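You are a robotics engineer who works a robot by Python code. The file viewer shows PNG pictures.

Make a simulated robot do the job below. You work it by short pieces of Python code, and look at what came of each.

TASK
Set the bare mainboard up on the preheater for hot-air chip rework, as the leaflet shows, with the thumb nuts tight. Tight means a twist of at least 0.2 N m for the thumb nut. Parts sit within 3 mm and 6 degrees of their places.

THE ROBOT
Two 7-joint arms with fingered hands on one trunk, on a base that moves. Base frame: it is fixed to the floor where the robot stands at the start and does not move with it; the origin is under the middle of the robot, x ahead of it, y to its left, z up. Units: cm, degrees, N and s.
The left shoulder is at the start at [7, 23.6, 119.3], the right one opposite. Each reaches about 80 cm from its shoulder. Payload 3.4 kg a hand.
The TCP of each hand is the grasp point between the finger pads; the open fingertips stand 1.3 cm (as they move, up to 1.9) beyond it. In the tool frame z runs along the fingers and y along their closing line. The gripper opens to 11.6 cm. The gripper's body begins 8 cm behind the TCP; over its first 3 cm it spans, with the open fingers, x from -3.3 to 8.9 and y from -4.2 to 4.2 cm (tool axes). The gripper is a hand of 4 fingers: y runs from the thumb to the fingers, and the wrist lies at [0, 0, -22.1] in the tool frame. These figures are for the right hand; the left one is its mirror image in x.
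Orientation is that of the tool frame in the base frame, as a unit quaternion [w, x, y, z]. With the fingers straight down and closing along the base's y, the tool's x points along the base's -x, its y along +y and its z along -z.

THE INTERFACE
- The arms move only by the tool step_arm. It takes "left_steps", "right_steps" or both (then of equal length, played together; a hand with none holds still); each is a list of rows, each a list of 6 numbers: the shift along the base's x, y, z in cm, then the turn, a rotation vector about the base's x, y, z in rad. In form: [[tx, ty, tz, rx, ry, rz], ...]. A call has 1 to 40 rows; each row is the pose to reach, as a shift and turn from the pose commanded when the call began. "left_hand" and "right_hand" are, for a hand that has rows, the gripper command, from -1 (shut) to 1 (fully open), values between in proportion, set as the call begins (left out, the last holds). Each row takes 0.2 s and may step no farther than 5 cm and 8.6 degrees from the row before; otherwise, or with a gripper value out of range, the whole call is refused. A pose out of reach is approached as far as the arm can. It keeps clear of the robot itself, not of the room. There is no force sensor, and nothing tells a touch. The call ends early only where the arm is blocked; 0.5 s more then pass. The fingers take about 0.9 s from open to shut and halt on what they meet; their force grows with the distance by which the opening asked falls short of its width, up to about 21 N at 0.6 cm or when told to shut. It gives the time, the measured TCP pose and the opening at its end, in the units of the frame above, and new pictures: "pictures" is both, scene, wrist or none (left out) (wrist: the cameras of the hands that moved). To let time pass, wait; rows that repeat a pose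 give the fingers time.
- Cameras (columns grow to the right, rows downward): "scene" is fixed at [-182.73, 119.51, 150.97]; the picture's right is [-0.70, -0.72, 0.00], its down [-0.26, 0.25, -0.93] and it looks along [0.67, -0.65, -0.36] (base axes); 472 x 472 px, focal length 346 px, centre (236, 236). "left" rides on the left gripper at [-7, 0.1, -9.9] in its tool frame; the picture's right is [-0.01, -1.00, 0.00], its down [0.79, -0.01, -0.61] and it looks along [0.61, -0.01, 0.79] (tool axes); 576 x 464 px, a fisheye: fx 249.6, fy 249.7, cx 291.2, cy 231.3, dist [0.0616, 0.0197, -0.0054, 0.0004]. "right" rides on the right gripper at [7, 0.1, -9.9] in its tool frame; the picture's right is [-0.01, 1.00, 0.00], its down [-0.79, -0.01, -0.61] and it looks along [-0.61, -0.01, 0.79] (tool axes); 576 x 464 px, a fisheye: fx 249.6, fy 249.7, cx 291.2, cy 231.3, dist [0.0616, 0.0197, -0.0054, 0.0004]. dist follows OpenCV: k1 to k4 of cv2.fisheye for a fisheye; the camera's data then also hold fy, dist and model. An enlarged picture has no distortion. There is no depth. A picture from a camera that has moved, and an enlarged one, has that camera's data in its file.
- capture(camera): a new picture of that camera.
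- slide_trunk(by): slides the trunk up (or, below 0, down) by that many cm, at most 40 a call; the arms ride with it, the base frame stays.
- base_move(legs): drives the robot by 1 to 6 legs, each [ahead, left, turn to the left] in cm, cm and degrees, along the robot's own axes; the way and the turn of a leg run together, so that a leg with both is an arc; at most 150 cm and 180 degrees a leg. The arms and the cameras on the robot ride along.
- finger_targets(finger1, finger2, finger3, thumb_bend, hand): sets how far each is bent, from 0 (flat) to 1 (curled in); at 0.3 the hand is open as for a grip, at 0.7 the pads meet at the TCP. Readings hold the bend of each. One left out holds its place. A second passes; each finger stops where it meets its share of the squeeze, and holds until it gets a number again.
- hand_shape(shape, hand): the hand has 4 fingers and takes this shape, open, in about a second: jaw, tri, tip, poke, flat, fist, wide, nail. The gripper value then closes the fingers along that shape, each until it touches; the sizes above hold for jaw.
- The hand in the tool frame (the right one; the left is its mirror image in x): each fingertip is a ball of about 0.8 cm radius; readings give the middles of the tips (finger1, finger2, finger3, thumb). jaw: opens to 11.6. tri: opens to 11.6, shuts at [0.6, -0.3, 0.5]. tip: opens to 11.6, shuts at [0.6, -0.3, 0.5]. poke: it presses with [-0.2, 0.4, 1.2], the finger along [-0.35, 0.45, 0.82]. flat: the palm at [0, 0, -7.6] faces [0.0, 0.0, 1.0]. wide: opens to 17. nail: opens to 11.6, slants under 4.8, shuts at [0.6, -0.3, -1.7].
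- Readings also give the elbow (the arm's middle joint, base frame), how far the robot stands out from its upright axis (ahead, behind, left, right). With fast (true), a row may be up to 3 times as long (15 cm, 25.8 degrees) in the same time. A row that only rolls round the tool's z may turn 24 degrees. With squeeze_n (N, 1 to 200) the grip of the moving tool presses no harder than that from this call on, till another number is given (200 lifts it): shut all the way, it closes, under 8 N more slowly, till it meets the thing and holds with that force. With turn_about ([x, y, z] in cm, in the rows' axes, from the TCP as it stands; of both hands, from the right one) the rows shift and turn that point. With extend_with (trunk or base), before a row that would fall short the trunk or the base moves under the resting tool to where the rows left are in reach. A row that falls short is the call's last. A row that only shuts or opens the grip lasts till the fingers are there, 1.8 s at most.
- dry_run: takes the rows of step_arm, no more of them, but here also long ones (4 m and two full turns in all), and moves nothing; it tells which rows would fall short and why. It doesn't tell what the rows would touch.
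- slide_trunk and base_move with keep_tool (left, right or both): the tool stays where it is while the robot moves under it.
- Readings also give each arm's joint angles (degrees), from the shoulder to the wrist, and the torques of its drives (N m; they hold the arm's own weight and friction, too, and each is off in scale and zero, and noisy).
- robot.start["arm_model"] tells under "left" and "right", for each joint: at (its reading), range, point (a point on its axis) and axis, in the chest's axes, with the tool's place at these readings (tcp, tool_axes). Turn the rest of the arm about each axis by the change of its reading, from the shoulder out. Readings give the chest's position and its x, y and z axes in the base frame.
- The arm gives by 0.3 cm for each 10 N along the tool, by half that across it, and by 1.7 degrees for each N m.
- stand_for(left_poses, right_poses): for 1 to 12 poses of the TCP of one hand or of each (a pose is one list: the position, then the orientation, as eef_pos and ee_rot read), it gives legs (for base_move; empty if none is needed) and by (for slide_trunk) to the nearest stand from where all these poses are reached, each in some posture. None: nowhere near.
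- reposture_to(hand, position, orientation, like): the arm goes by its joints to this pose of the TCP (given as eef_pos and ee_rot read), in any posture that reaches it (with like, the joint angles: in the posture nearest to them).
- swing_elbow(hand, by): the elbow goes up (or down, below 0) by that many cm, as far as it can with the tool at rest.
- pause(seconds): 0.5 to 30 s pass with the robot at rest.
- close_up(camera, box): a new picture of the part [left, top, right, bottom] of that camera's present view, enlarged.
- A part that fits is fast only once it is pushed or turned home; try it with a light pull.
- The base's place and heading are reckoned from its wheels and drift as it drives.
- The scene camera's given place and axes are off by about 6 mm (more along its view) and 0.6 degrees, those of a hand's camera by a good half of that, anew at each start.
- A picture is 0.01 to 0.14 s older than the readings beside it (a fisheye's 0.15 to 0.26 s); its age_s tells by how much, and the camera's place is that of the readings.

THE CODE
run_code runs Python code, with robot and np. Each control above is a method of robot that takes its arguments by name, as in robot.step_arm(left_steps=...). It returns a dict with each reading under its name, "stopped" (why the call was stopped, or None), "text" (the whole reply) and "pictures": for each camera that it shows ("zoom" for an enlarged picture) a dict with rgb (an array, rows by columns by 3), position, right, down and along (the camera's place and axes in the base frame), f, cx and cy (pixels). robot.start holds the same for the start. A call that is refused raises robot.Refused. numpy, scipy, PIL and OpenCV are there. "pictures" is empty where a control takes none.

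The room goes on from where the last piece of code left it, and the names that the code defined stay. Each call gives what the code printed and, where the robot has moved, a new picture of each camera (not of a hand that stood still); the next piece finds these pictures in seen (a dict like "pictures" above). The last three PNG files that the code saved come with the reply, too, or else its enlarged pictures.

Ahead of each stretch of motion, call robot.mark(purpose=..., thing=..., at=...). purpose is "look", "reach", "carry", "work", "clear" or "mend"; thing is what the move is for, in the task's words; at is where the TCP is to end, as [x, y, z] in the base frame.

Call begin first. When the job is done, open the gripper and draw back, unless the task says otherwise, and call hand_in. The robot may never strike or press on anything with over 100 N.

Request:
begin()

```text
The code runs in /workdir/runs/start0.
clock: 0.0
left_eef_pos: [43.33, 31.05, 109.88]
left_ee_rot: [0.0, 0.0, 1.0, 0.0]
left_gripper_width: 11.6
left_shape: jaw
left_bend: [0.3, 0.3, 0.3, 0.3]
left_fingertips: [[-1.91, 6.51, 0.52], [1.89, 6.54, 0.47], [1.93, -6.58, 0.5], [-1.92, -6.55, 0.46]]
left_joint angles: [-19.9, 129.0, 25.8, 107.4, -54.9, 80.4, -59.9]
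left_joint torques: [8.18, 6.67, 4.63, -2.89, -0.04, 0.01, -0.09]
left_elbow: [15.45, 43.92, 135.79]
right_eef_pos: [43.68, -10.26, 105.38]
right_ee_rot: [-0.001, 0.0, 1.0, 0.001]
right_gripper_width: 11.56
right_shape: jaw
right_bend: [0.3, 0.3, 0.3, 0.3]
right_fingertips: [[1.93, 6.58, 0.51], [-1.87, 6.58, 0.52], [-1.89, -6.61, 0.5], [1.91, -6.58, 0.49]]
right_joint angles: [77.3, 30.6, -60.5, 105.0, -95.4, 114.7, 160.3]
right_joint torques: [12.99, 0.52, 5.84, 0.36, 0.08, -0.11, -0.13]
right_elbow: [31.75, -35.43, 115.05]
trunk travel left (down, up): [-70.0, 24.0]
robot x, y, heading: [-0.1, 0.15, -0.1]
stands out: [52.8, 26.3, 51.9, 42.4]
chest position: [0.32, 0.07, 119.35]
chest axes: [[1.0, 0.0, -0.0026], [0.0, 1.0, -0.0007], [0.0026, 0.0007, 1.0]]
at 0 s; pictures: scene, right, left
```

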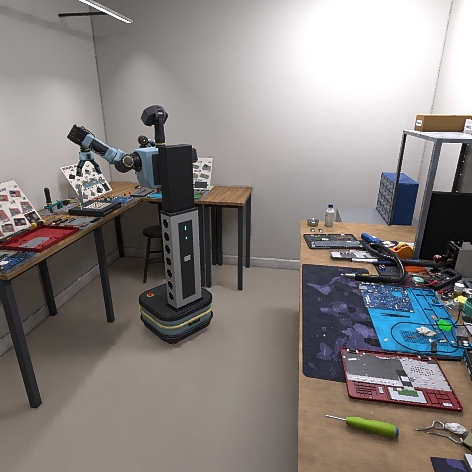

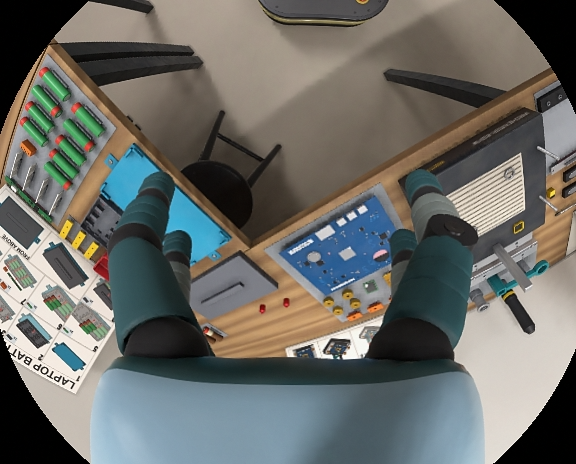

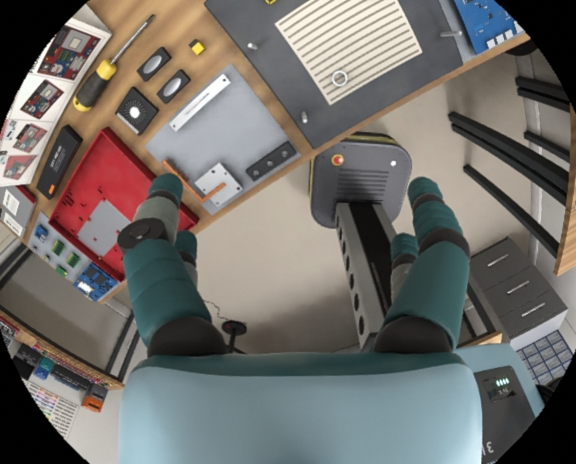

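```python
import numpy as np, cv2
from PIL import Image
print(robot.start.keys())
print(robot.start['arm_model'])
for k,v in robot.start['pictures'].items():
    print(k,{a:b for a,b in v.items() if a!='rgb'})
r=robot.close_up(camera='scene',box=[40,130,160,250])
print(r['text'])
Image.fromarray(r['pictures']['zoom']['rgb']).save('a.png')
r=robot.close_up(camera='right',box=[260,160,460,360])
print(r['text'])
Image.fromarray(r['pictures']['zoom']['rgb']).save('b.png')
r=robot.close_up(camera='right',box=[390,100,576,340])
Image.fromarray(r['pictures']['zoom']['rgb']).save('c.png')
```

```text
dict_keys(['stopped', 'text', 'clock', 'left_eef_pos', 'left_ee_rot', 'left_gripper_width', 'left_shape', 'left_bend', 'left_fingertips', 'left_joint angles', 'left_joint torques', 'left_elbow', 'right_eef_pos', 'right_ee_rot', 'right_gripper_width', 'right_shape', 'right_bend', 'right_fingertips', 'right_joint angles', 'right_joint torques', 'right_elbow', 'trunk travel left (down, up)', 'robot x, y, heading', 'stands out', 'chest position', 'chest axes', 'pictures', 'arm_model'])
{'left': {'at': [-19.87, 128.99, 25.79, 107.4, -54.89, 80.38, -59.91], 'range': [[-66.0, 170.0], [-23.0, 147.0], [-147.0, 147.0], [2.0, 144.0], [-164.0, 164.0], [-115.0, 115.0], [-172.0, 172.0]], 'point': [[6.69, 16.84, 0.04], [6.69, 23.53, 0.04], [8.43, 29.9, 4.91], [15.25, 43.99, 16.3], [24.95, 41.09, 16.34], [42.58, 30.91, 12.97], [42.61, 30.91, 7.47]], 'axis': [[0.0, -1.0, -0.0007], [0.9413, 0.0002, -0.3374], [-0.2123, -0.7768, -0.5928], [0.1734, 0.5671, -0.8052], [-0.8542, 0.4935, 0.1635], [0.5007, 0.8656, 0.0032], [-0.0047, -0.001, 1.0]], 'slides': [False, False, False, False, False, False, False], 'tcp': [42.69, 30.93, -9.17], 'tool_axes': [[-1.0, -0.0008, -0.0047], [-0.0008, 1.0, 0.001], [0.0047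, 0.001, -1.0]]}, 'right': {'at': [77.3, 30.65, -60.51, 104.95, -95.41, 114.72, 160.26], 'range': [[-66.0, 170.0], [-23.0, 147.0], [-147.0, 147.0], [2.0, 144.0], [-164.0, 164.0], [-115.0, 115.0], [-172.0, 172.0]], 'point': [[6.69, -17.0, 0.02], [6.69, -23.69, 0.01], [13.58, -27.87, -1.53], [31.2, -35.48, -4.01], [36.89, -28.04, -0.17], [43.19, -10.4, 8.5], [43.21, -10.39, 3.0]], 'axis': [[0.0, -1.0, -0.0007], [-0.2173, 0.0006, -0.9761], [0.8397, -0.5096, -0.1873], [-0.0558, -0.4241, 0.9039], [0.3052, 0.8547, 0.4199], [-0.9412, 0.3379, -0.0038], [0.0042, 0.0005, -1.0]], 'slides': [False, False, False, False, False, False, False], 'tcp': [43.28, -10.39, -13.64], 'tool_axes': [[-1.0, 0.0002, -0.0042], [0.0002, 1.0, 0.0005], [0.0042, 0.0005, -1.0]]}}
scene {'position': array([-182.73,  119.51,  150.97]), 'right': array([-0.6975, -0.7165,  0.    ]), 'down': array([-0.256 ,  0.2492, -0.934 ]), 'along': array([ 0.6693, -0.6515, -0.3572]), 'f': 346.2, 'cx': 236.0, 'cy': 236.0, 'age_s': 0.039}
right {'position': array([ 36.89, -10.19, 115.3 ]), 'right': array([ 0.0088,  1.    , -0.0025]), 'down': array([ 0.796 , -0.0055,  0.6053]), 'along': array([ 0.6053, -0.0073, -0.796 ]), 'f': 249.6, 'cx': 291.2, 'cy': 231.3, 'fy': 249.7, 'dist': array([ 0.0616,  0.0197, -0.0054,  0.0004]), 'model': 'fisheye', 'age_s': 0.242}
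left {'position': array([ 50.31,  31.13, 119.64]), 'right': array([ 0.0096, -1.    ,  0.0019]), 'down': array([-0.7948, -0.0065,  0.6068]), 'along': array([-0.6068, -0.0074, -0.7948]), 'f': 249.6, 'cx': 291.2, 'cy': 231.3, 'fy': 249.7, 'dist': array([ 0.0616,  0.0197, -0.0054,  0.0004]), 'model': 'fisheye', 'age_s': 0.192}
3.93 times; it has an f, cx and cy of its own
2.37 times; it has an f, cx and cy of its own
at 0 s; pictures: a.png, b.png, c.png
```

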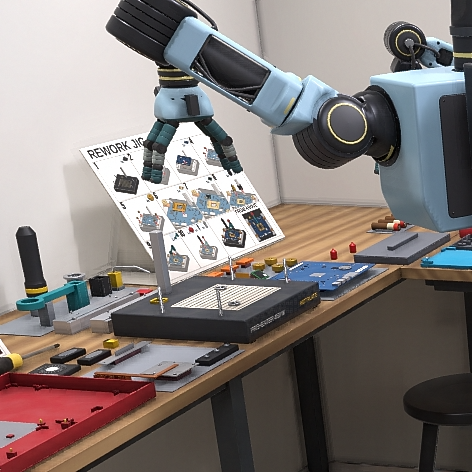

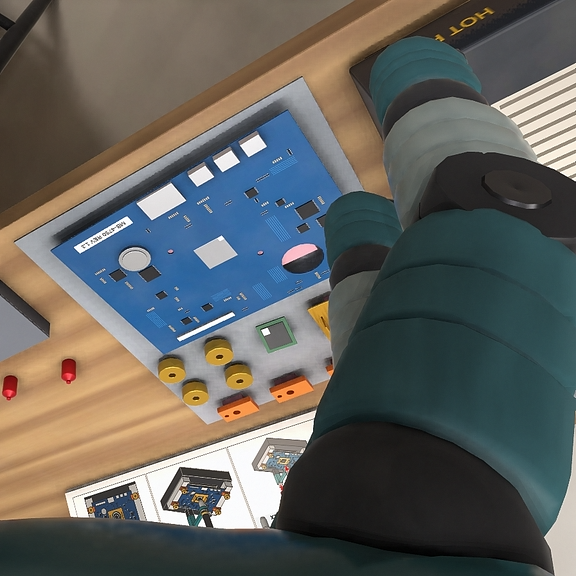

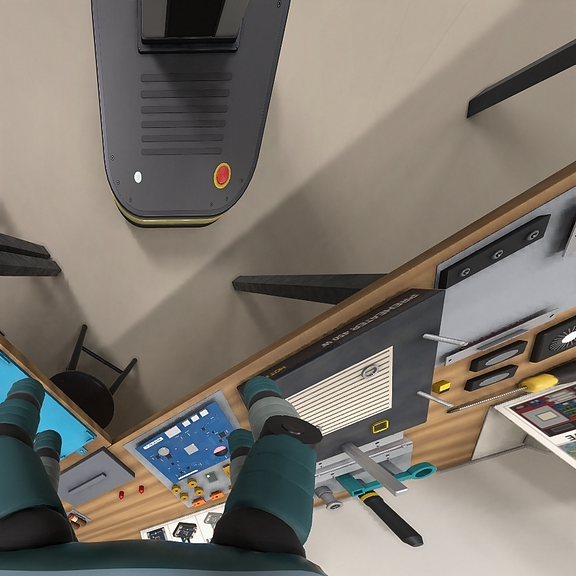

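```python
def zoom(cam,box,name,scale=1):
    r=robot.close_up(camera=cam,box=box)
    p=r['pictures']['zoom']
    im=Image.fromarray(p['rgb'])
    if scale!=1: im=im.resize((int(im.width*scale),int(im.height*scale)),Image.LANCZOS)
    im.save(name)
    return p
z1=zoom('scene',[56,156,116,206],'a.png',2.2)
z2=zoom('scene',[36,172,96,232],'b.png',2.2)
z3=zoom('scene',[85,175,145,225],'c.png',2.2)
```

```text
at 0 s; pictures: a.png, b.png, c.png
```

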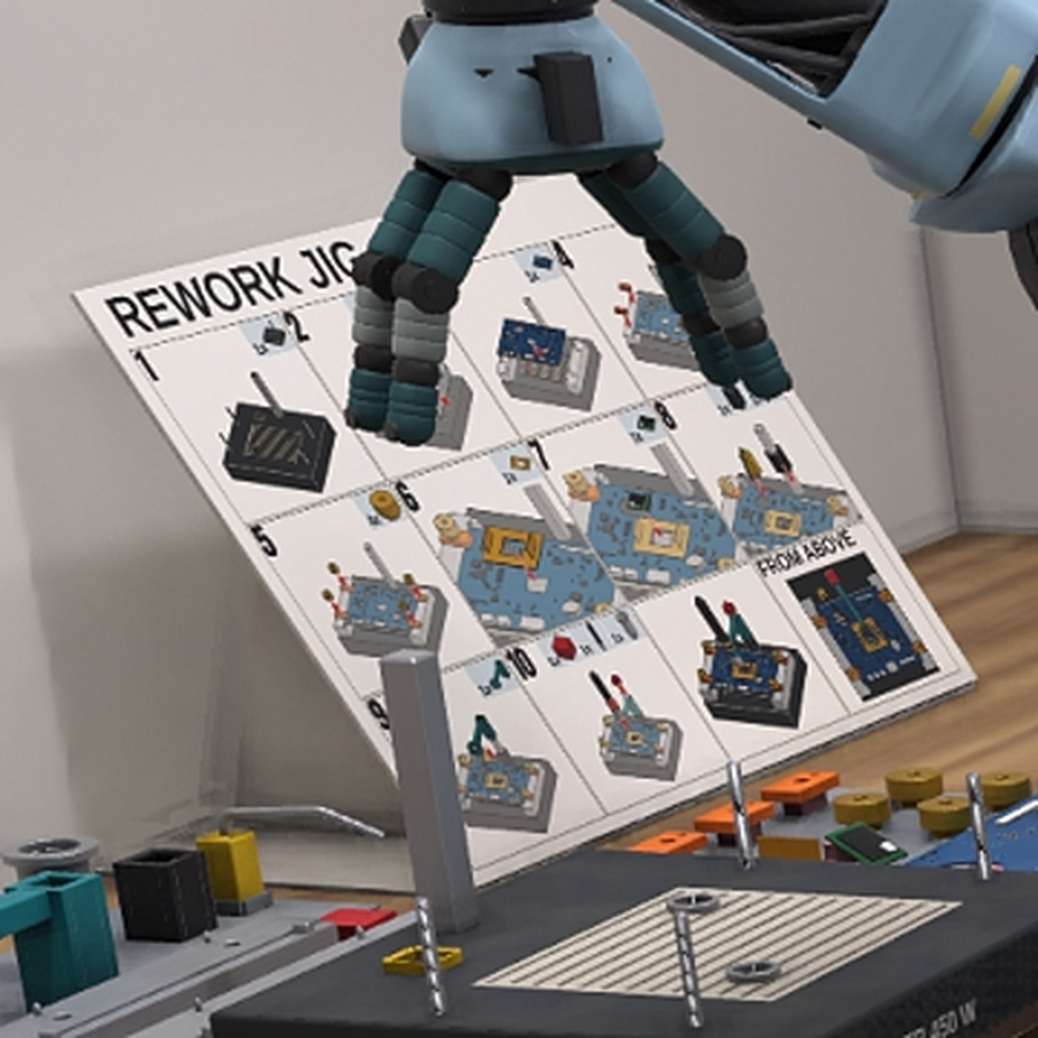

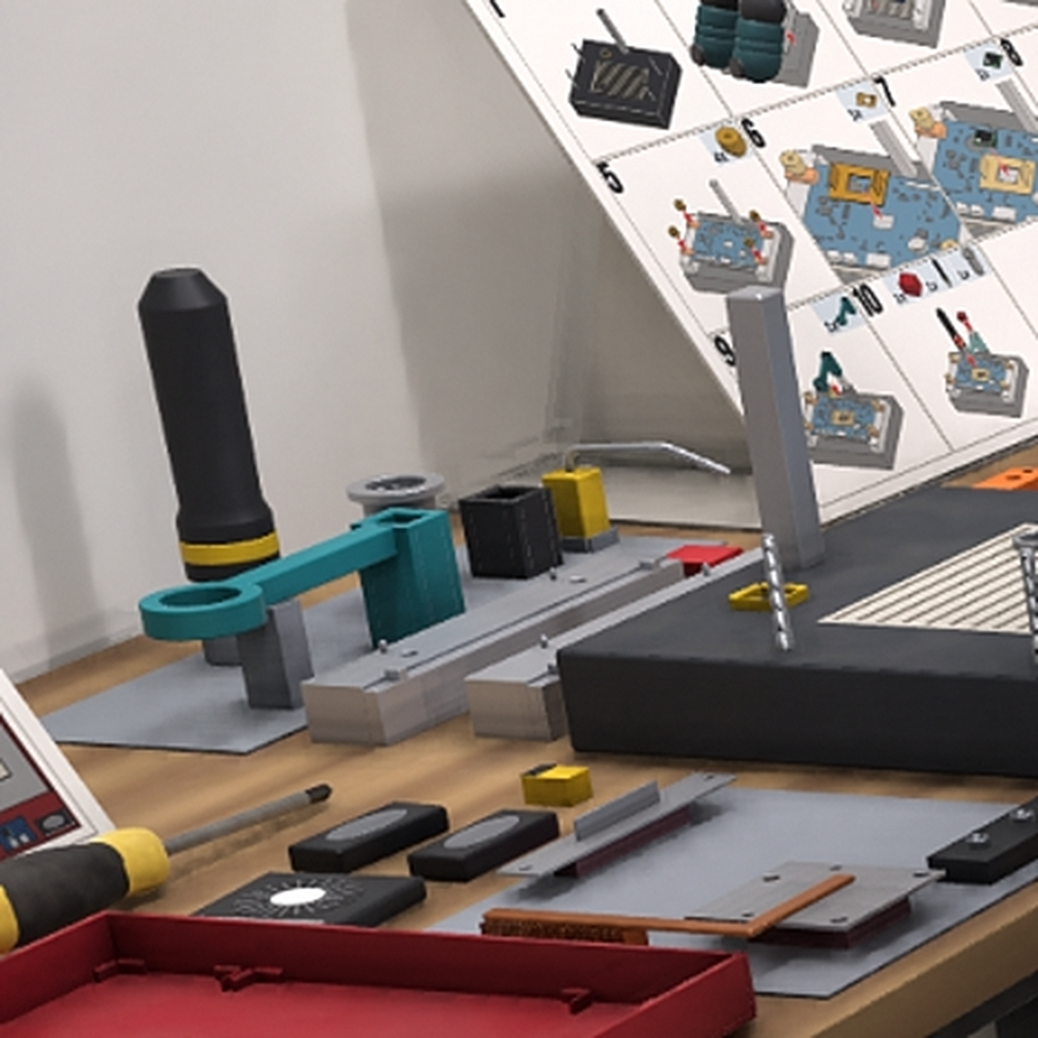

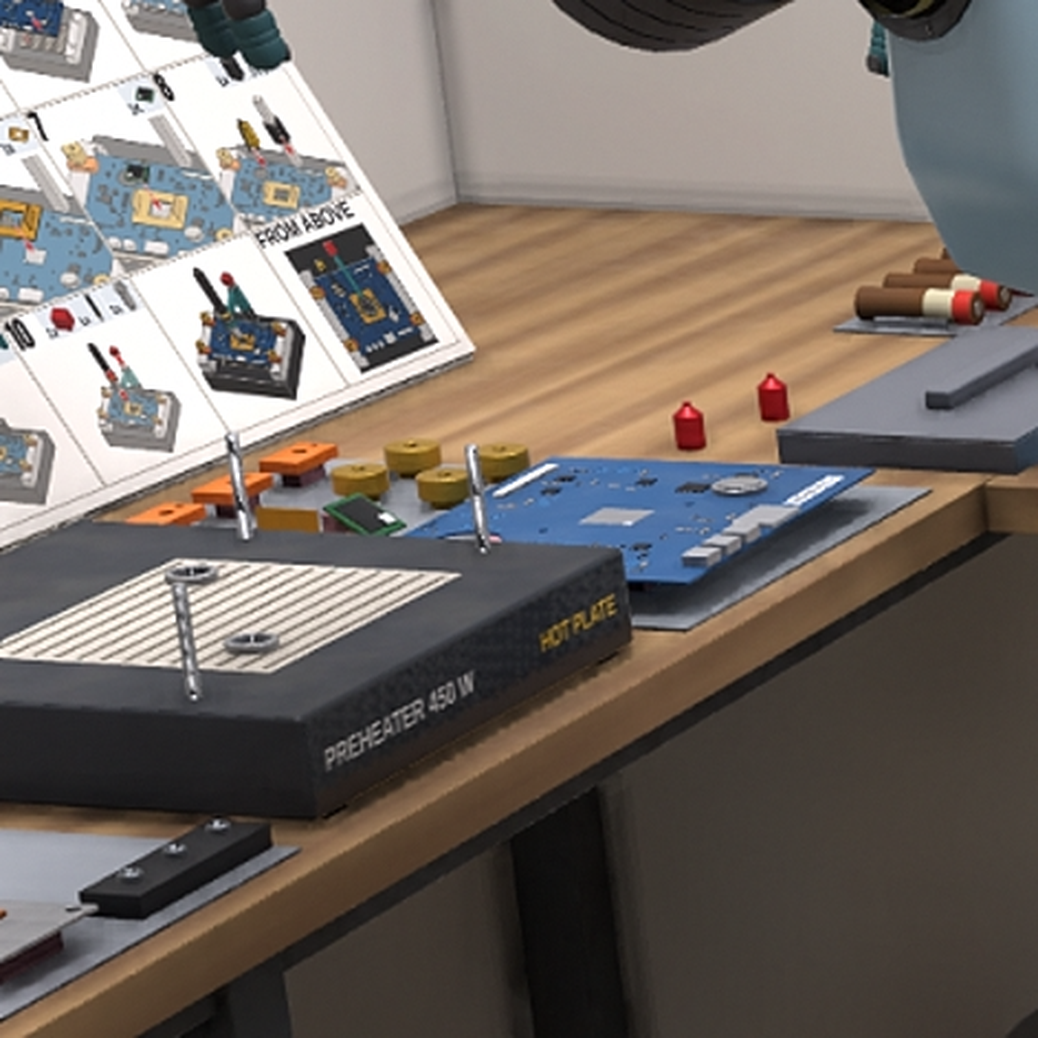

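```python
zl1=zoom('left',[230,0,480,160],'a.png',1.8)
zr1=zoom('right',[450,220,560,340],'b.png',1.8)
zr2=zoom('right',[310,250,410,350],'c.png',1.8)
S0=robot.start['pictures']
```

```text
at 0 s; pictures: a.png, b.png, c.png
```

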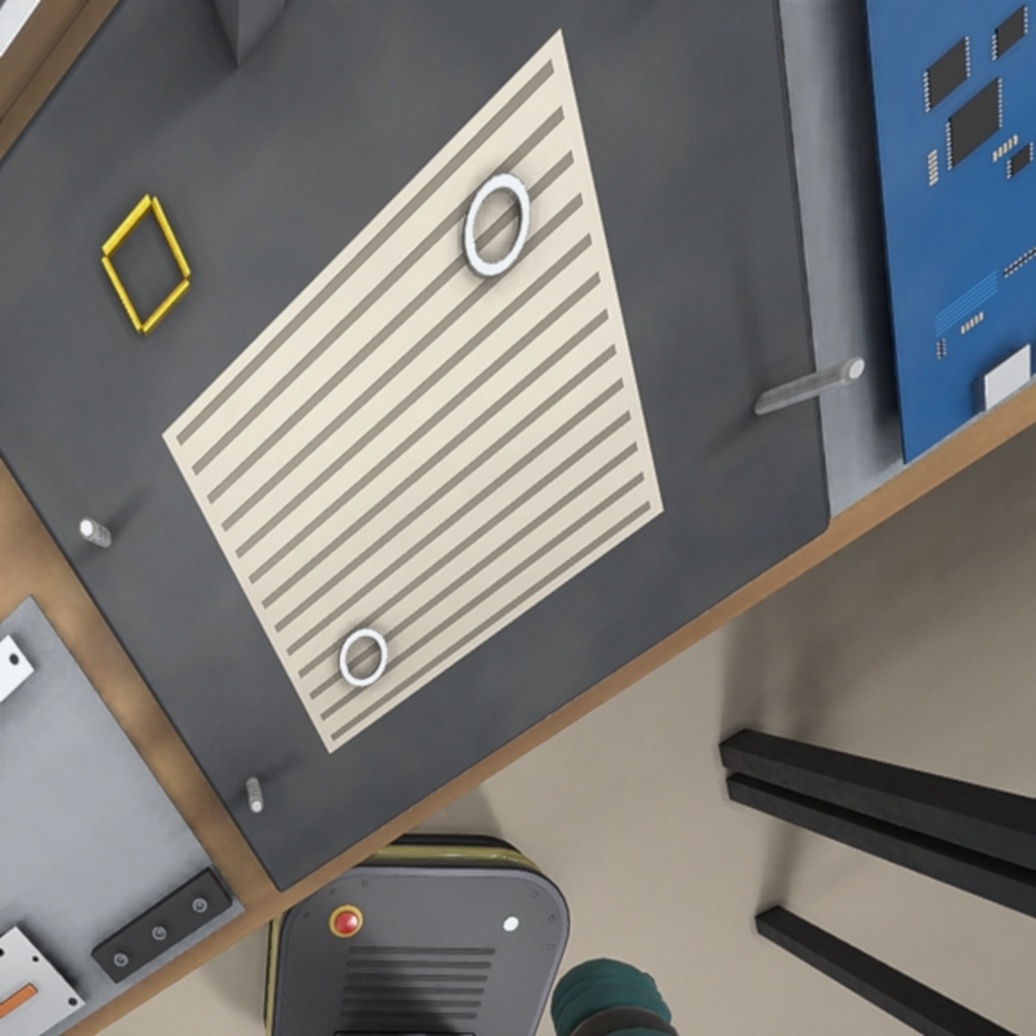

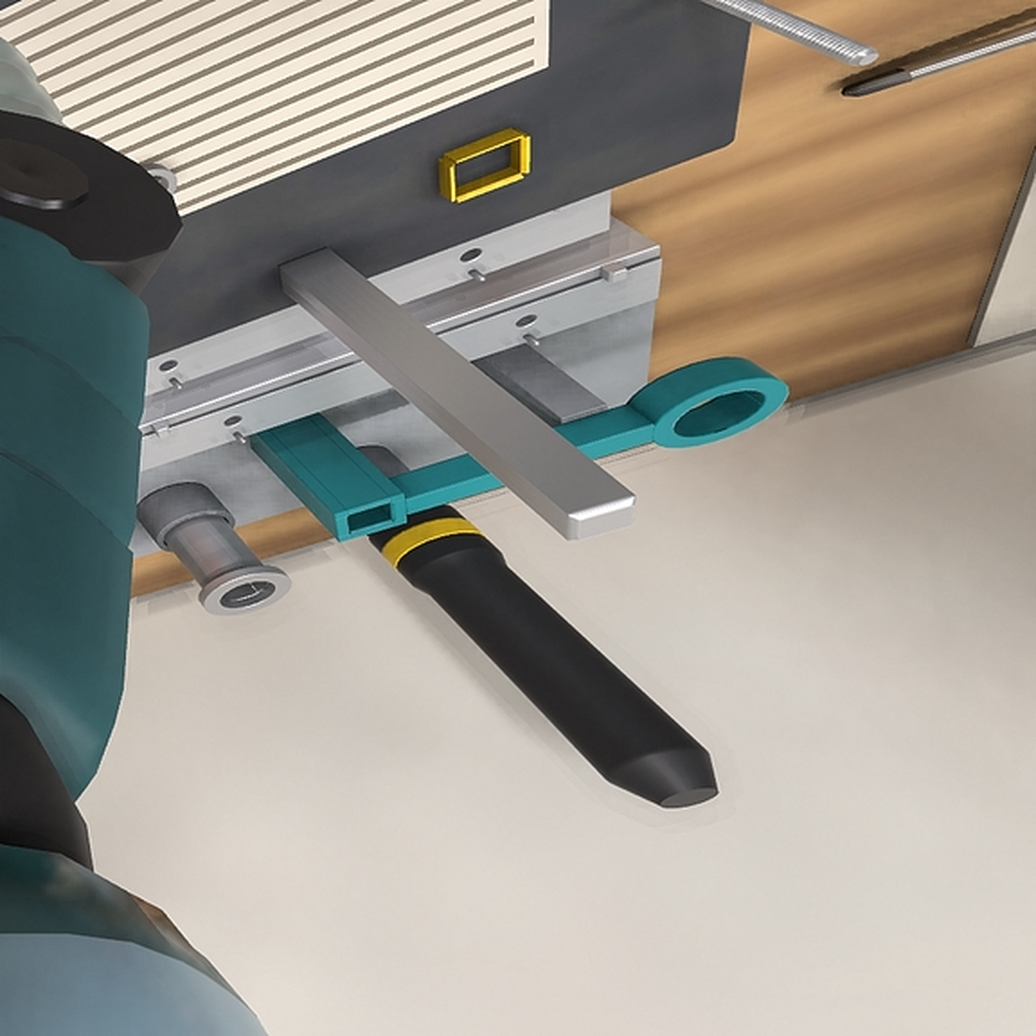

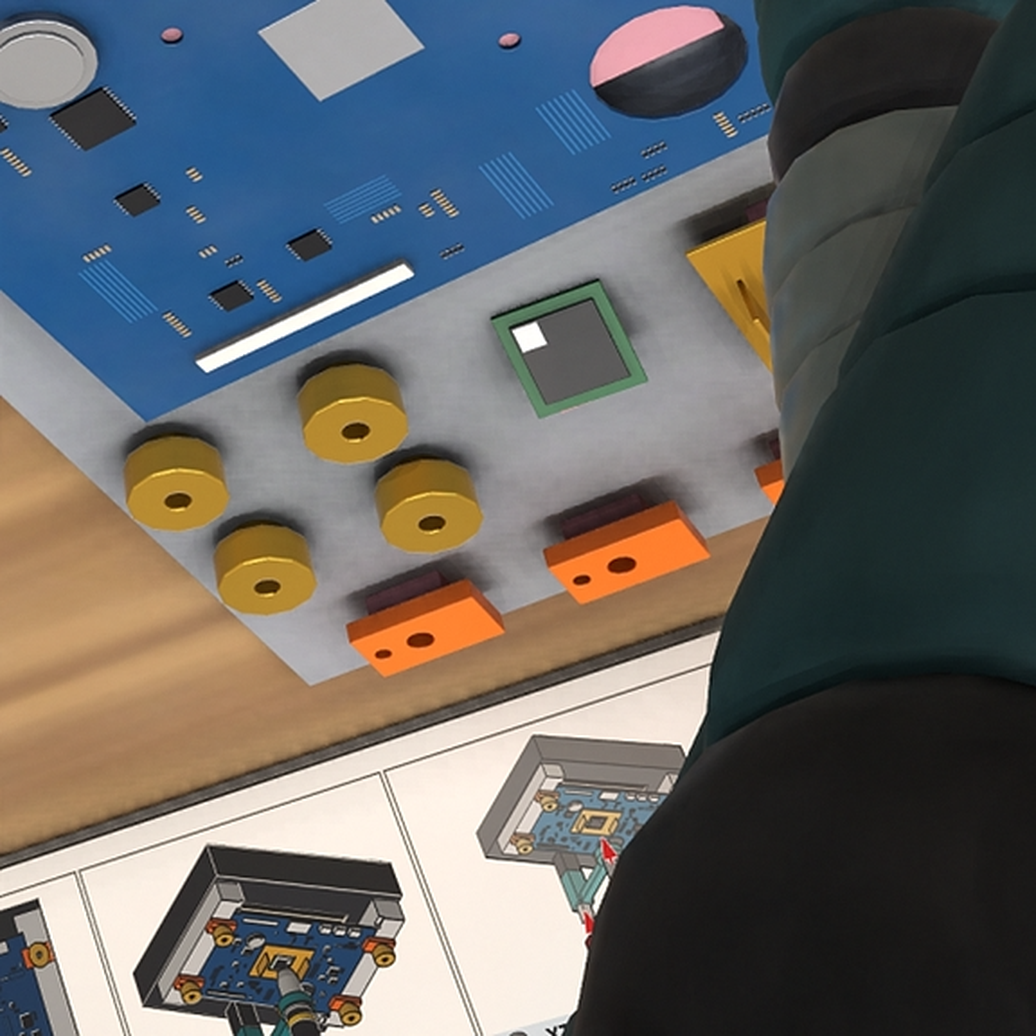

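```python
from scipy.spatial.transform import Rotation as R, Slerp
from scipy.optimize import least_squares
np.set_printoptions(precision=2,suppress=True,linewidth=160)
def ray(p,u,v,s=1):
    u=u/s; v=v/s
    if p.get('model')=='fisheye':
        K=np.array([[p['f'],0,p['cx']],[0,p['fy'],p['cy']],[0,0,1]])
        xd=(u-p['cx'])/p['f']; yd=(v-p['cy'])/p['fy']; td=np.hypot(xd,yd); t=td; k=p['dist']
        for _ in range(30):
            t=t-(t*(1+k[0]*t**2+k[1]*t**4+k[2]*t**6+k[3]*t**8)-td)/(1+3*k[0]*t**2+5*k[1]*t**4+7*k[2]*t**6+9*k[3]*t**8)
        d=np.array([xd/max(td,1e-9)*np.sin(t),yd/max(td,1e-9)*np.sin(t),np.cos(t)])
    else:
        d=np.array([(u-p['cx'])/p['f'],(v-p['cy'])/p['f'],1])
    D=d[0]*p['right']+d[1]*p['down']+d[2]*p['along']
    return np.array(p['position'],float),D/np.linalg.norm(D)
def proj(p,X,s=1):
    X=np.asarray(X,float); d=X-p['position']
    x,y,z=d@p['right'],d@p['down'],d@p['along']
    if p.get('model')=='fisheye':
        r=np.hypot(x,y); t=np.arctan2(r,z); k=p['dist']
        td=t*(1+k[0]*t**2+k[1]*t**4+k[2]*t**6+k[3]*t**8)
        return np.stack([p['cx']+p['f']*td*x/np.maximum(r,1e-9),p['cy']+p['fy']*td*y/np.maximum(r,1e-9)],-1)*s
    return np.stack([p['cx']+p['f']*x/z,p['cy']+p['f']*y/z],-1)*s
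def tri(*rays):
    A=np.zeros((3,3));b=np.zeros(3)
    for o,d in rays:
        M=np.eye(3)-np.outer(d,d);A+=M;b+=M@o
    X=np.linalg.solve(A,b)
    return X,[round(float(np.linalg.norm(np.cross(X-o,d))),2) for o,d in rays]
def atz(r,z):
    o,d=r; return o+d*(z-o[2])/d[2]
print({a:b for a,b in zl1.items() if a!='rgb'},zl1['rgb'].shape)
# far left stud top
print('stud FL top',tri(ray(zl1,87,526,1.8),ray(zr1,868,56,1.8),ray(z2,768,537,2.2)))
print('plate FL',tri(ray(zl1,162,435,1.8),ray(zr1,549,68,1.8),ray(z2,819,622,2.2)))
print('post top',tri(ray(zr1,601,518,1.8),ray(z2,755,291,2.2)))
print('yellow',tri(ray(zl1,146,264,1.8),ray(zr1,486,167,1.8),ray(z2,768,591,2.2)))
print('stud NR top',tri(ray(zl1,856,368,1.8),ray(z3,471,447,2.2)))
print('stud NL top',tri(ray(zl1,256,806,1.8),ray(z3,179,577,2.2)))
print('gun top',tri(ray(zr1,688,797,1.8),ray(z2,178,271,2.2)))
print('nut',tri(ray(zr2,178,500,1.8),ray(z3,502,449,2.2)))
```

```text
{'position': array([ 50.31,  31.13, 119.64]), 'right': array([ 0.01, -1.  ,  0.  ]), 'down': array([-0.79, -0.01,  0.61]), 'along': array([-0.61, -0.01, -0.79]), 'f': 372.1, 'cx': 120.6, 'cy': 621.8, 'age_s': 0.192} (576, 576, 3)
stud FL top (array([52.78, 36.31, 88.27]), [0.68, 0.21, 0.58])
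plate FL (array([55.79, 33.84, 83.74]), [0.7, 0.25, 0.59])
post top (array([65.21, 31.49, 95.08]), [0.04, 0.04])
yellow (array([59.77, 34.18, 84.15]), [0.67, 0.12, 0.6])
stud NR top (array([56.63, 11.77, 88.47]), [0.71, 0.71])
stud NL top (array([43.77, 29.87, 88.59]), [0.58, 0.58])
gun top (array([82.89, 47.76, 95.63]), [0.06, 0.06])
nut (array([85.05, -1.81, 80.31]), [0.04, 0.04])
at 0 s; pictures: none, as the robot has not moved
```

```python
from PIL import ImageDraw
def topdown(p,z,ur,wr,ang=0,res=8,grid=10,org=(0,0)):
    a=np.radians(ang); U=np.array([np.cos(a),np.sin(a),0]);W=np.array([-np.sin(a),np.cos(a),0])
    us=np.arange(ur[1],ur[0],-1/res); ws=np.arange(wr[1],wr[0],-1/res)
    X=us[:,None,None]*U+ws[None,:,None]*W+np.array([org[0],org[1],z])
    uv=proj(p,X).astype(np.float32)
    im=cv2.remap(p['rgb'],uv[...,0]-0.5,uv[...,1]-0.5,cv2.INTER_CUBIC)
    im=Image.fromarray(im); d=ImageDraw.Draw(im)
    if grid:
        for u in np.arange(np.ceil(ur[0]/grid)*grid,ur[1],grid):
            y=(ur[1]-u)*res; d.line([(0,y),(im.width,y)],fill=(255,0,0),width=1); d.text((2,y),f'{u:g}',fill=(255,255,0))
        for w in np.arange(np.ceil(wr[0]/grid)*grid,wr[1],grid):
            x=(wr[1]-w)*res; d.line([(x,0),(x,im.height)],fill=(255,0,0),width=1); d.text((x+2,2),f'{w:g}',fill=(255,255,0))
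    return im
topdown(S0['right'],79.5,(-20,110),(-110,30),35.4,7).save('a.png')
topdown(S0['right'],0,(-40,110),(-130,50),35.4,5.5).save('b.png')
topdown(S0['left'],0,(-60,110),(-130,50),35.4,5.5).save('c.png')
```

```text
at 0 s; pictures: a.png, b.png, c.png
```

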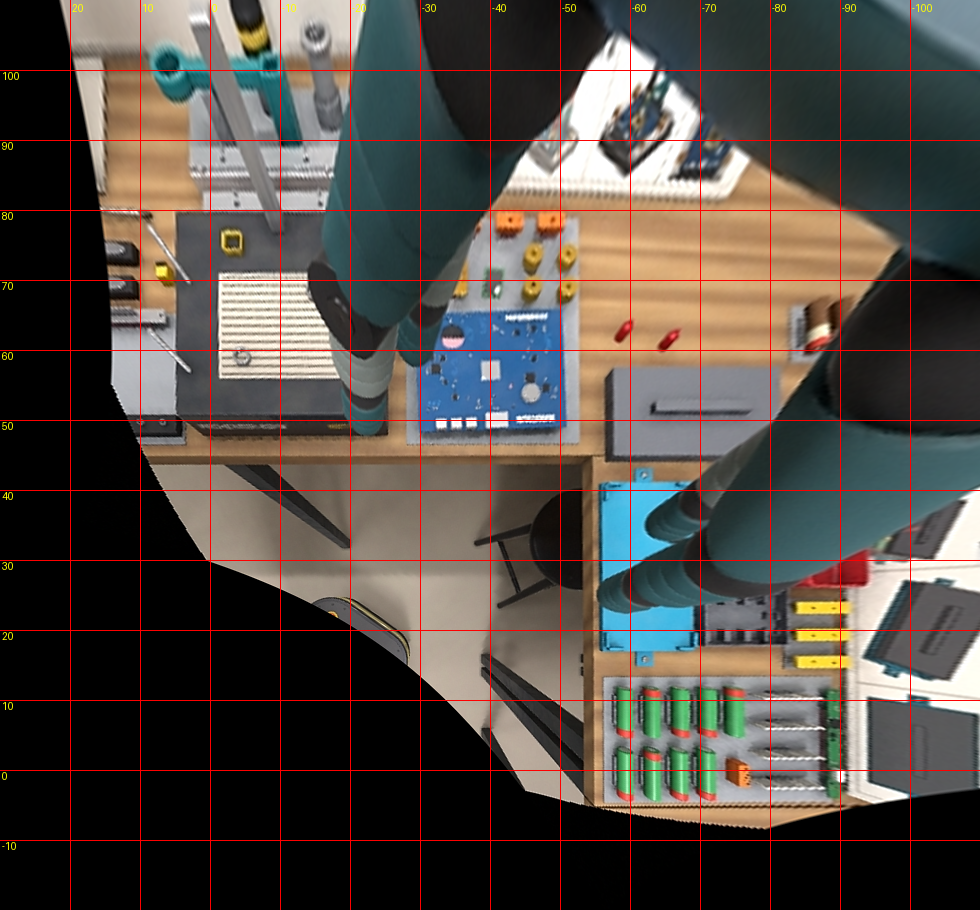

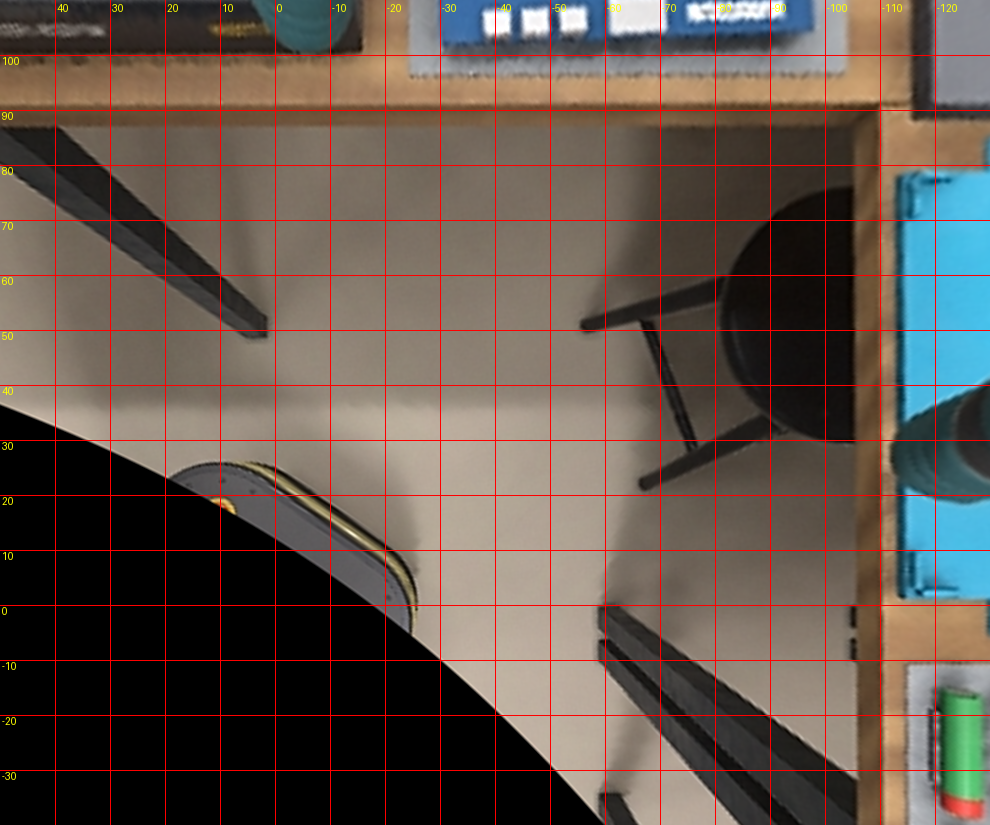

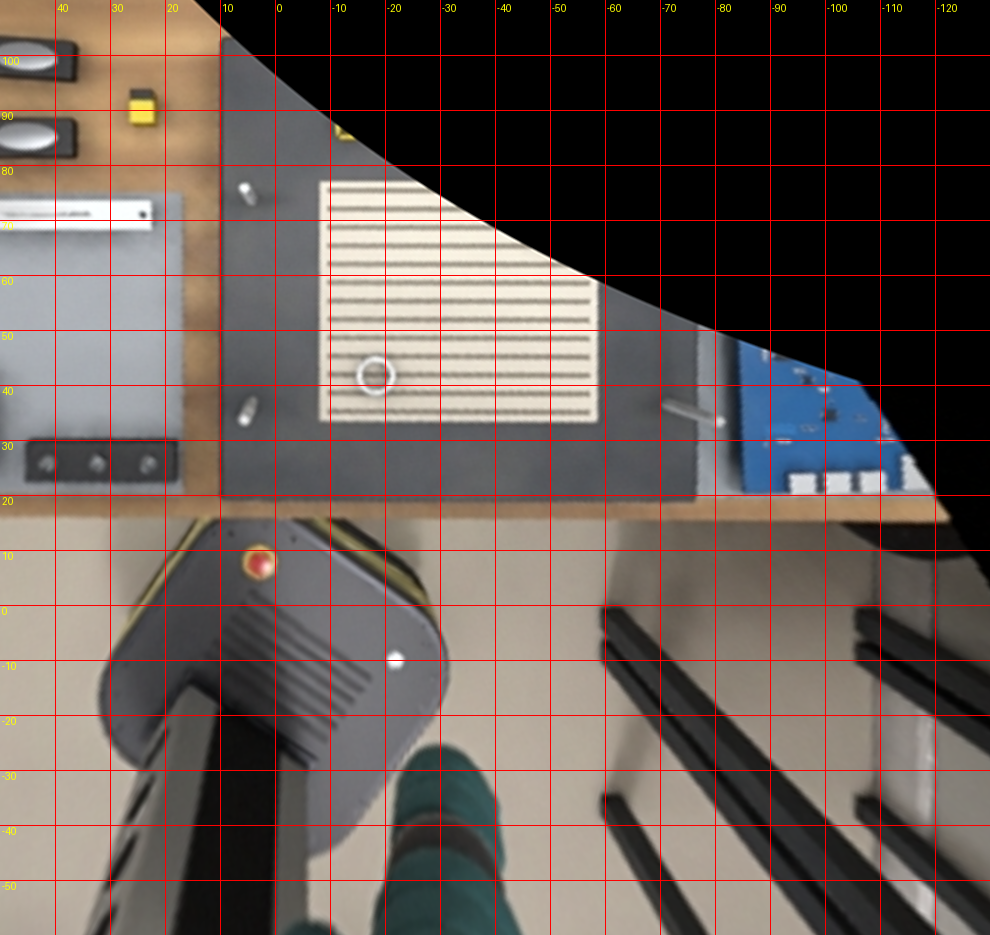

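```python
import time
t=time.time(); zz=zoom('right',[280,180,400,300],'a.png',1.8); print(time.time()-t)
t=time.time(); zz2=zoom('right',[200,260,320,380],'b.png',1.8); print(time.time()-t)
ANG=35.4
def Bm(ang=None):
    a=np.radians(ANG if ang is None else ang); return np.array([[np.cos(a),-np.sin(a),0],[np.sin(a),np.cos(a),0],[0,0,1]])
def b2w(p): return Bm()@np.asarray(p,float)
def w2b(p): return Bm().T@np.asarray(p,float)
for n,X in dict(leafTL=tri(ray(z1,72,291,2.2),ray(z1,72.1,291,2.2))).items(): pass
print('leaflet BR',w2b(atz(ray(z1,976,685,2.2),79.5)))
print('red',w2b(tri(ray(z3,688,403,2.2),ray(S0['right'],286.5,305))[0]))
print('probe',w2b(atz(ray(z2,590,548,2.2),79.5)),'sleeve',w2b(atz(ray(z2,520,575,2.2),79.5)),'cap',w2b(atz(ray(z2,705,555,2.2),81)))
print([m for m in dir(robot) if not m.startswith('_')])
```

```text
1.7613611221313477
1.3029582500457764
leaflet BR [ 81.01 -71.02  79.5 ]
red [ 62.59 -58.72  80.7 ]
probe [ 91.16 -25.83  79.5 ] sleeve [ 91.46 -21.35  79.5 ] cap [ 82.01 -20.9   81.  ]
['Refused', 'start']
at 0 s; pictures: a.png, b.png
```

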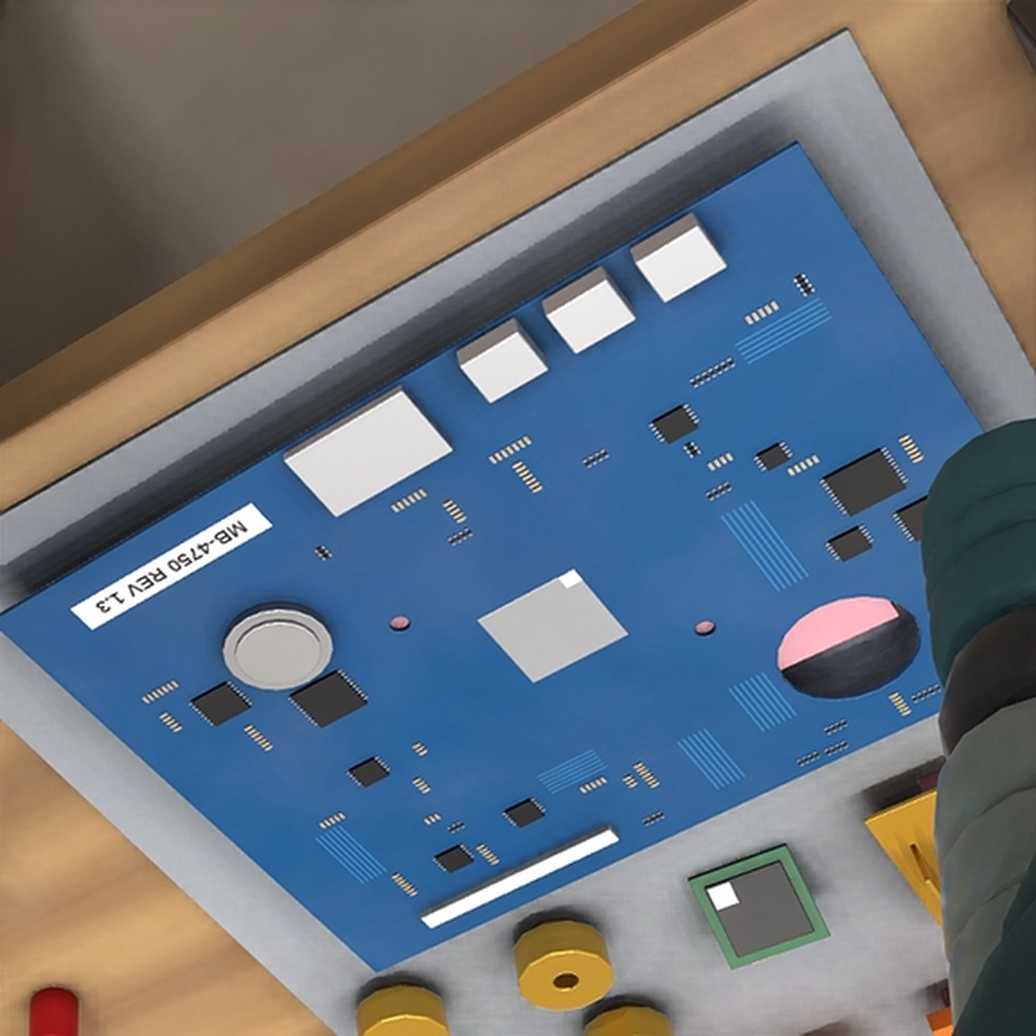

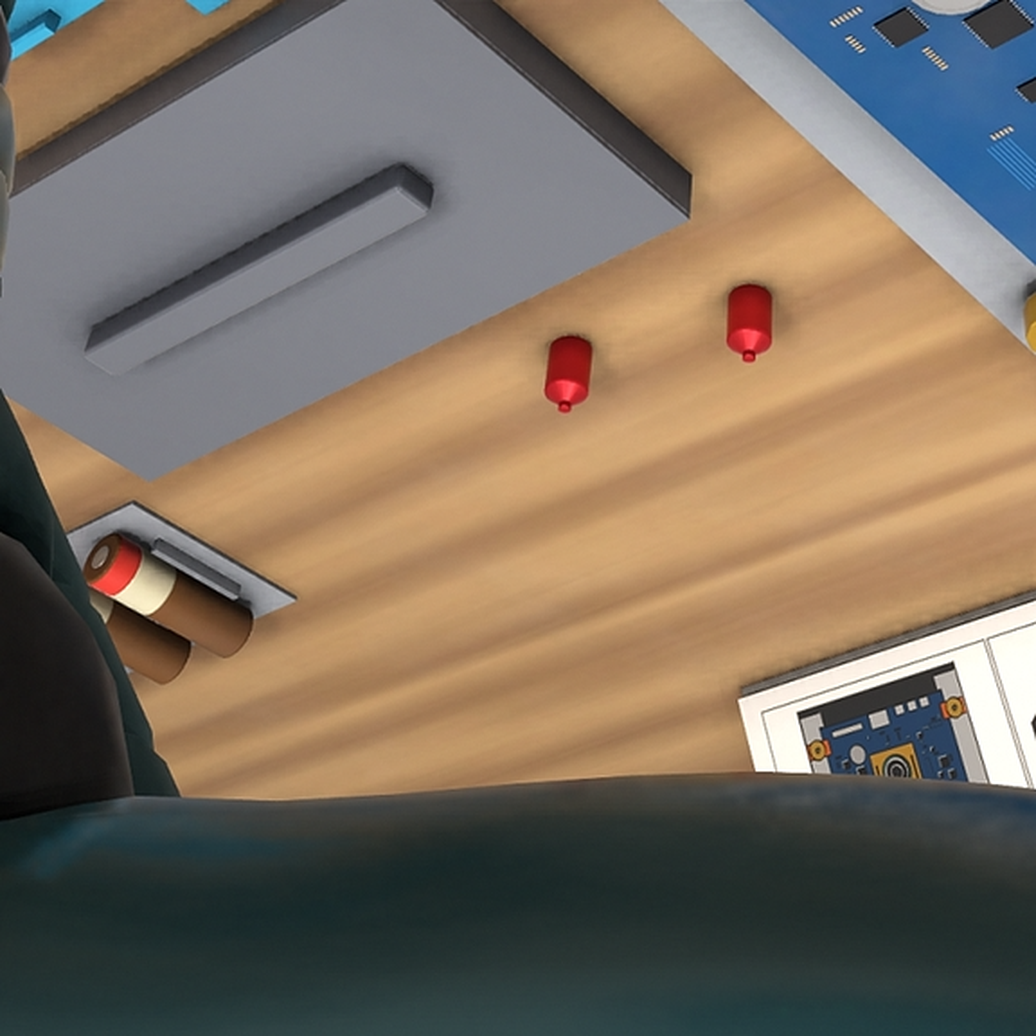

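```python
tgt=b2w([22,-24,0])[:2]-np.array([-0.1,0.15])
th=np.radians(35.5)
c,s=np.cos(-th/2+np.radians(0.1)),np.sin(-th/2+np.radians(0.1))
v=np.array([[c,-s],[s,c]])@tgt/(np.sin(th/2)/(th/2))
print(tgt,v)
robot.mark(purpose='reach',thing='preheater and parts on the bench',at=[float(x) for x in b2w([65.7,-34.3,105.4])])
r=robot.base_move(legs=[[float(v[0]),float(v[1]),35.5]])
print(r['text'])
last=r
```

```text
[31.94 -6.97] [ 28.78 -16.59]
clock: 3.0
left_eef_pos: [48.32, 44.07, 109.96]
left_ee_rot: [-0.001, -0.309, 0.951, -0.001]
left_gripper_width: 11.6
left_shape: jaw
left_bend: [0.3, 0.3, 0.3, 0.3]
left_fingertips: [[-1.91, 6.51, 0.52], [1.89, 6.54, 0.47], [1.93, -6.58, 0.5], [-1.92, -6.55, 0.46]]
left_joint angles: [-19.9, 129.0, 25.8, 107.4, -54.9, 80.4, -60.0]
left_joint torques: [7.66, 6.85, 4.72, -3.11, -0.01, -0.05, -0.13]
left_elbow: [18.65, 38.25, 135.47]
right_eef_pos: [73.16, 10.85, 105.38]
right_ee_rot: [-0.001, -0.308, 0.951, -0.002]
right_gripper_width: 11.56
right_shape: jaw
right_bend: [0.3, 0.3, 0.3, 0.3]
right_fingertips: [[1.93, 6.58, 0.51], [-1.87, 6.58, 0.52], [-1.89, -6.61, 0.5], [1.91, -6.58, 0.49]]
right_joint angles: [77.3, 30.6, -60.5, 104.9, -95.4, 114.8, 160.3]
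right_joint torques: [12.61, 0.34, 5.7, 0.17, 0.03, -0.15, -0.15]
right_elbow: [78.06, -16.57, 115.35]
trunk travel left (down, up): [-70.0, 24.0]
robot x, y, heading: [31.57, -6.68, 35.9]
stands out: [52.8, 26.3, 51.9, 42.4]
chest position: [31.85, -6.36, 119.37]
chest axes: [[0.8093, 0.5874, -0.0022], [-0.5874, 0.8093, -0.0008], [0.0013, 0.0019, 1.0]]
at 3 s; pictures: scene, right, left
```

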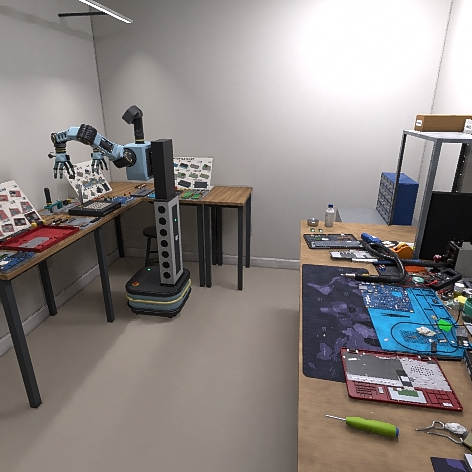

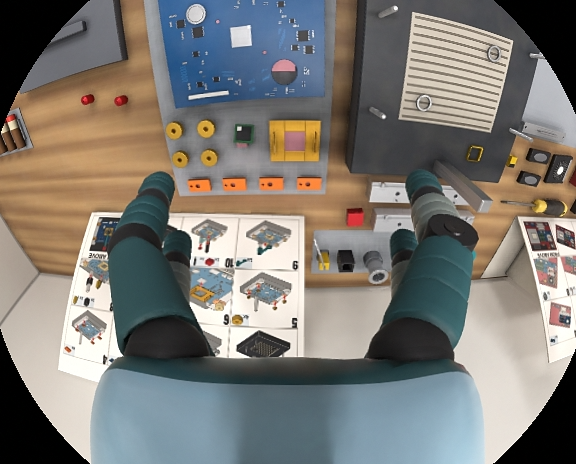

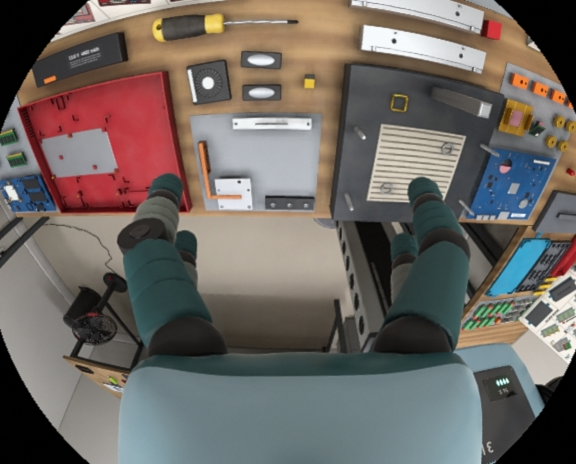

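```python
import pickle,os
VIEWS={}
def state(r): return {k:v for k,v in r.items() if k not in('pictures','text')}
def mosaic(cam,name,box=(0,0,576,384),step=80,size=96):
    """tiles at 6x zoom; stored under name"""
    tiles=[]
    xs=np.arange(box[0],max(box[2]-size,box[0])+step-1e-6,step); ys=np.arange(box[1],max(box[3]-size,box[1])+step-1e-6,step)
    for y in ys:
        for x in xs:
            x0=float(min(x,576-size)); y0=float(min(y,464-size))
            try:
                r=robot.close_up(camera=cam,box=[x0,y0,x0+size,y0+size])
            except robot.Refused as e:
                print('ref',x0,y0,str(e)[:80]); continue
            p=r['pictures']['zoom']; p['box']=(x0,y0); tiles.append(p)
    VIEWS[name]=dict(cam=cam,tiles=tiles,st=state(last))
    return tiles
def sample(tiles,X):
    out=np.zeros(X.shape[:-1]+(3,),np.float32); wt=np.zeros(X.shape[:-1],np.float32)
    for p in tiles:
        uv=proj(p,X).astype(np.float32); h,w=p['rgb'].shape[:2]
        m=np.minimum(np.minimum(uv[...,0],w-uv[...,0]),np.minimum(uv[...,1],h-uv[...,1]))-2
        m=np.clip(m,0,60)*(((X-p['position'])@p['along'])>0)/ (1 if p.get('model')!='fisheye' else 1000)
        if m.max()<=0: continue
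        m=m*(p['f']/1000)**2
        im=cv2.remap(p['rgb'],uv[...,0]-0.5,uv[...,1]-0.5,cv2.INTER_LINEAR).astype(np.float32)
        out+=im*m[...,None]; wt+=m
    return (out/np.maximum(wt,1e-9)[...,None]).clip(0,255).astype(np.uint8)
def rot180(p,name,s=1.8):
    im=Image.fromarray(p['rgb'][::-1,::-1]); im.resize((int(im.width*s),int(im.height*s)),Image.LANCZOS).save(name)
p=zoom('right',[215,205,311,301],'a.png'); rot180(p,'a.png')
p=zoom('right',[215,265,311,361],'b.png'); rot180(p,'b.png')
p=zoom('right',[300,190,420,310],'c.png'); rot180(p,'c.png')
print(p['f'])
```

```text
1073.4
at 3 s; pictures: a.png, b.png, c.png
```

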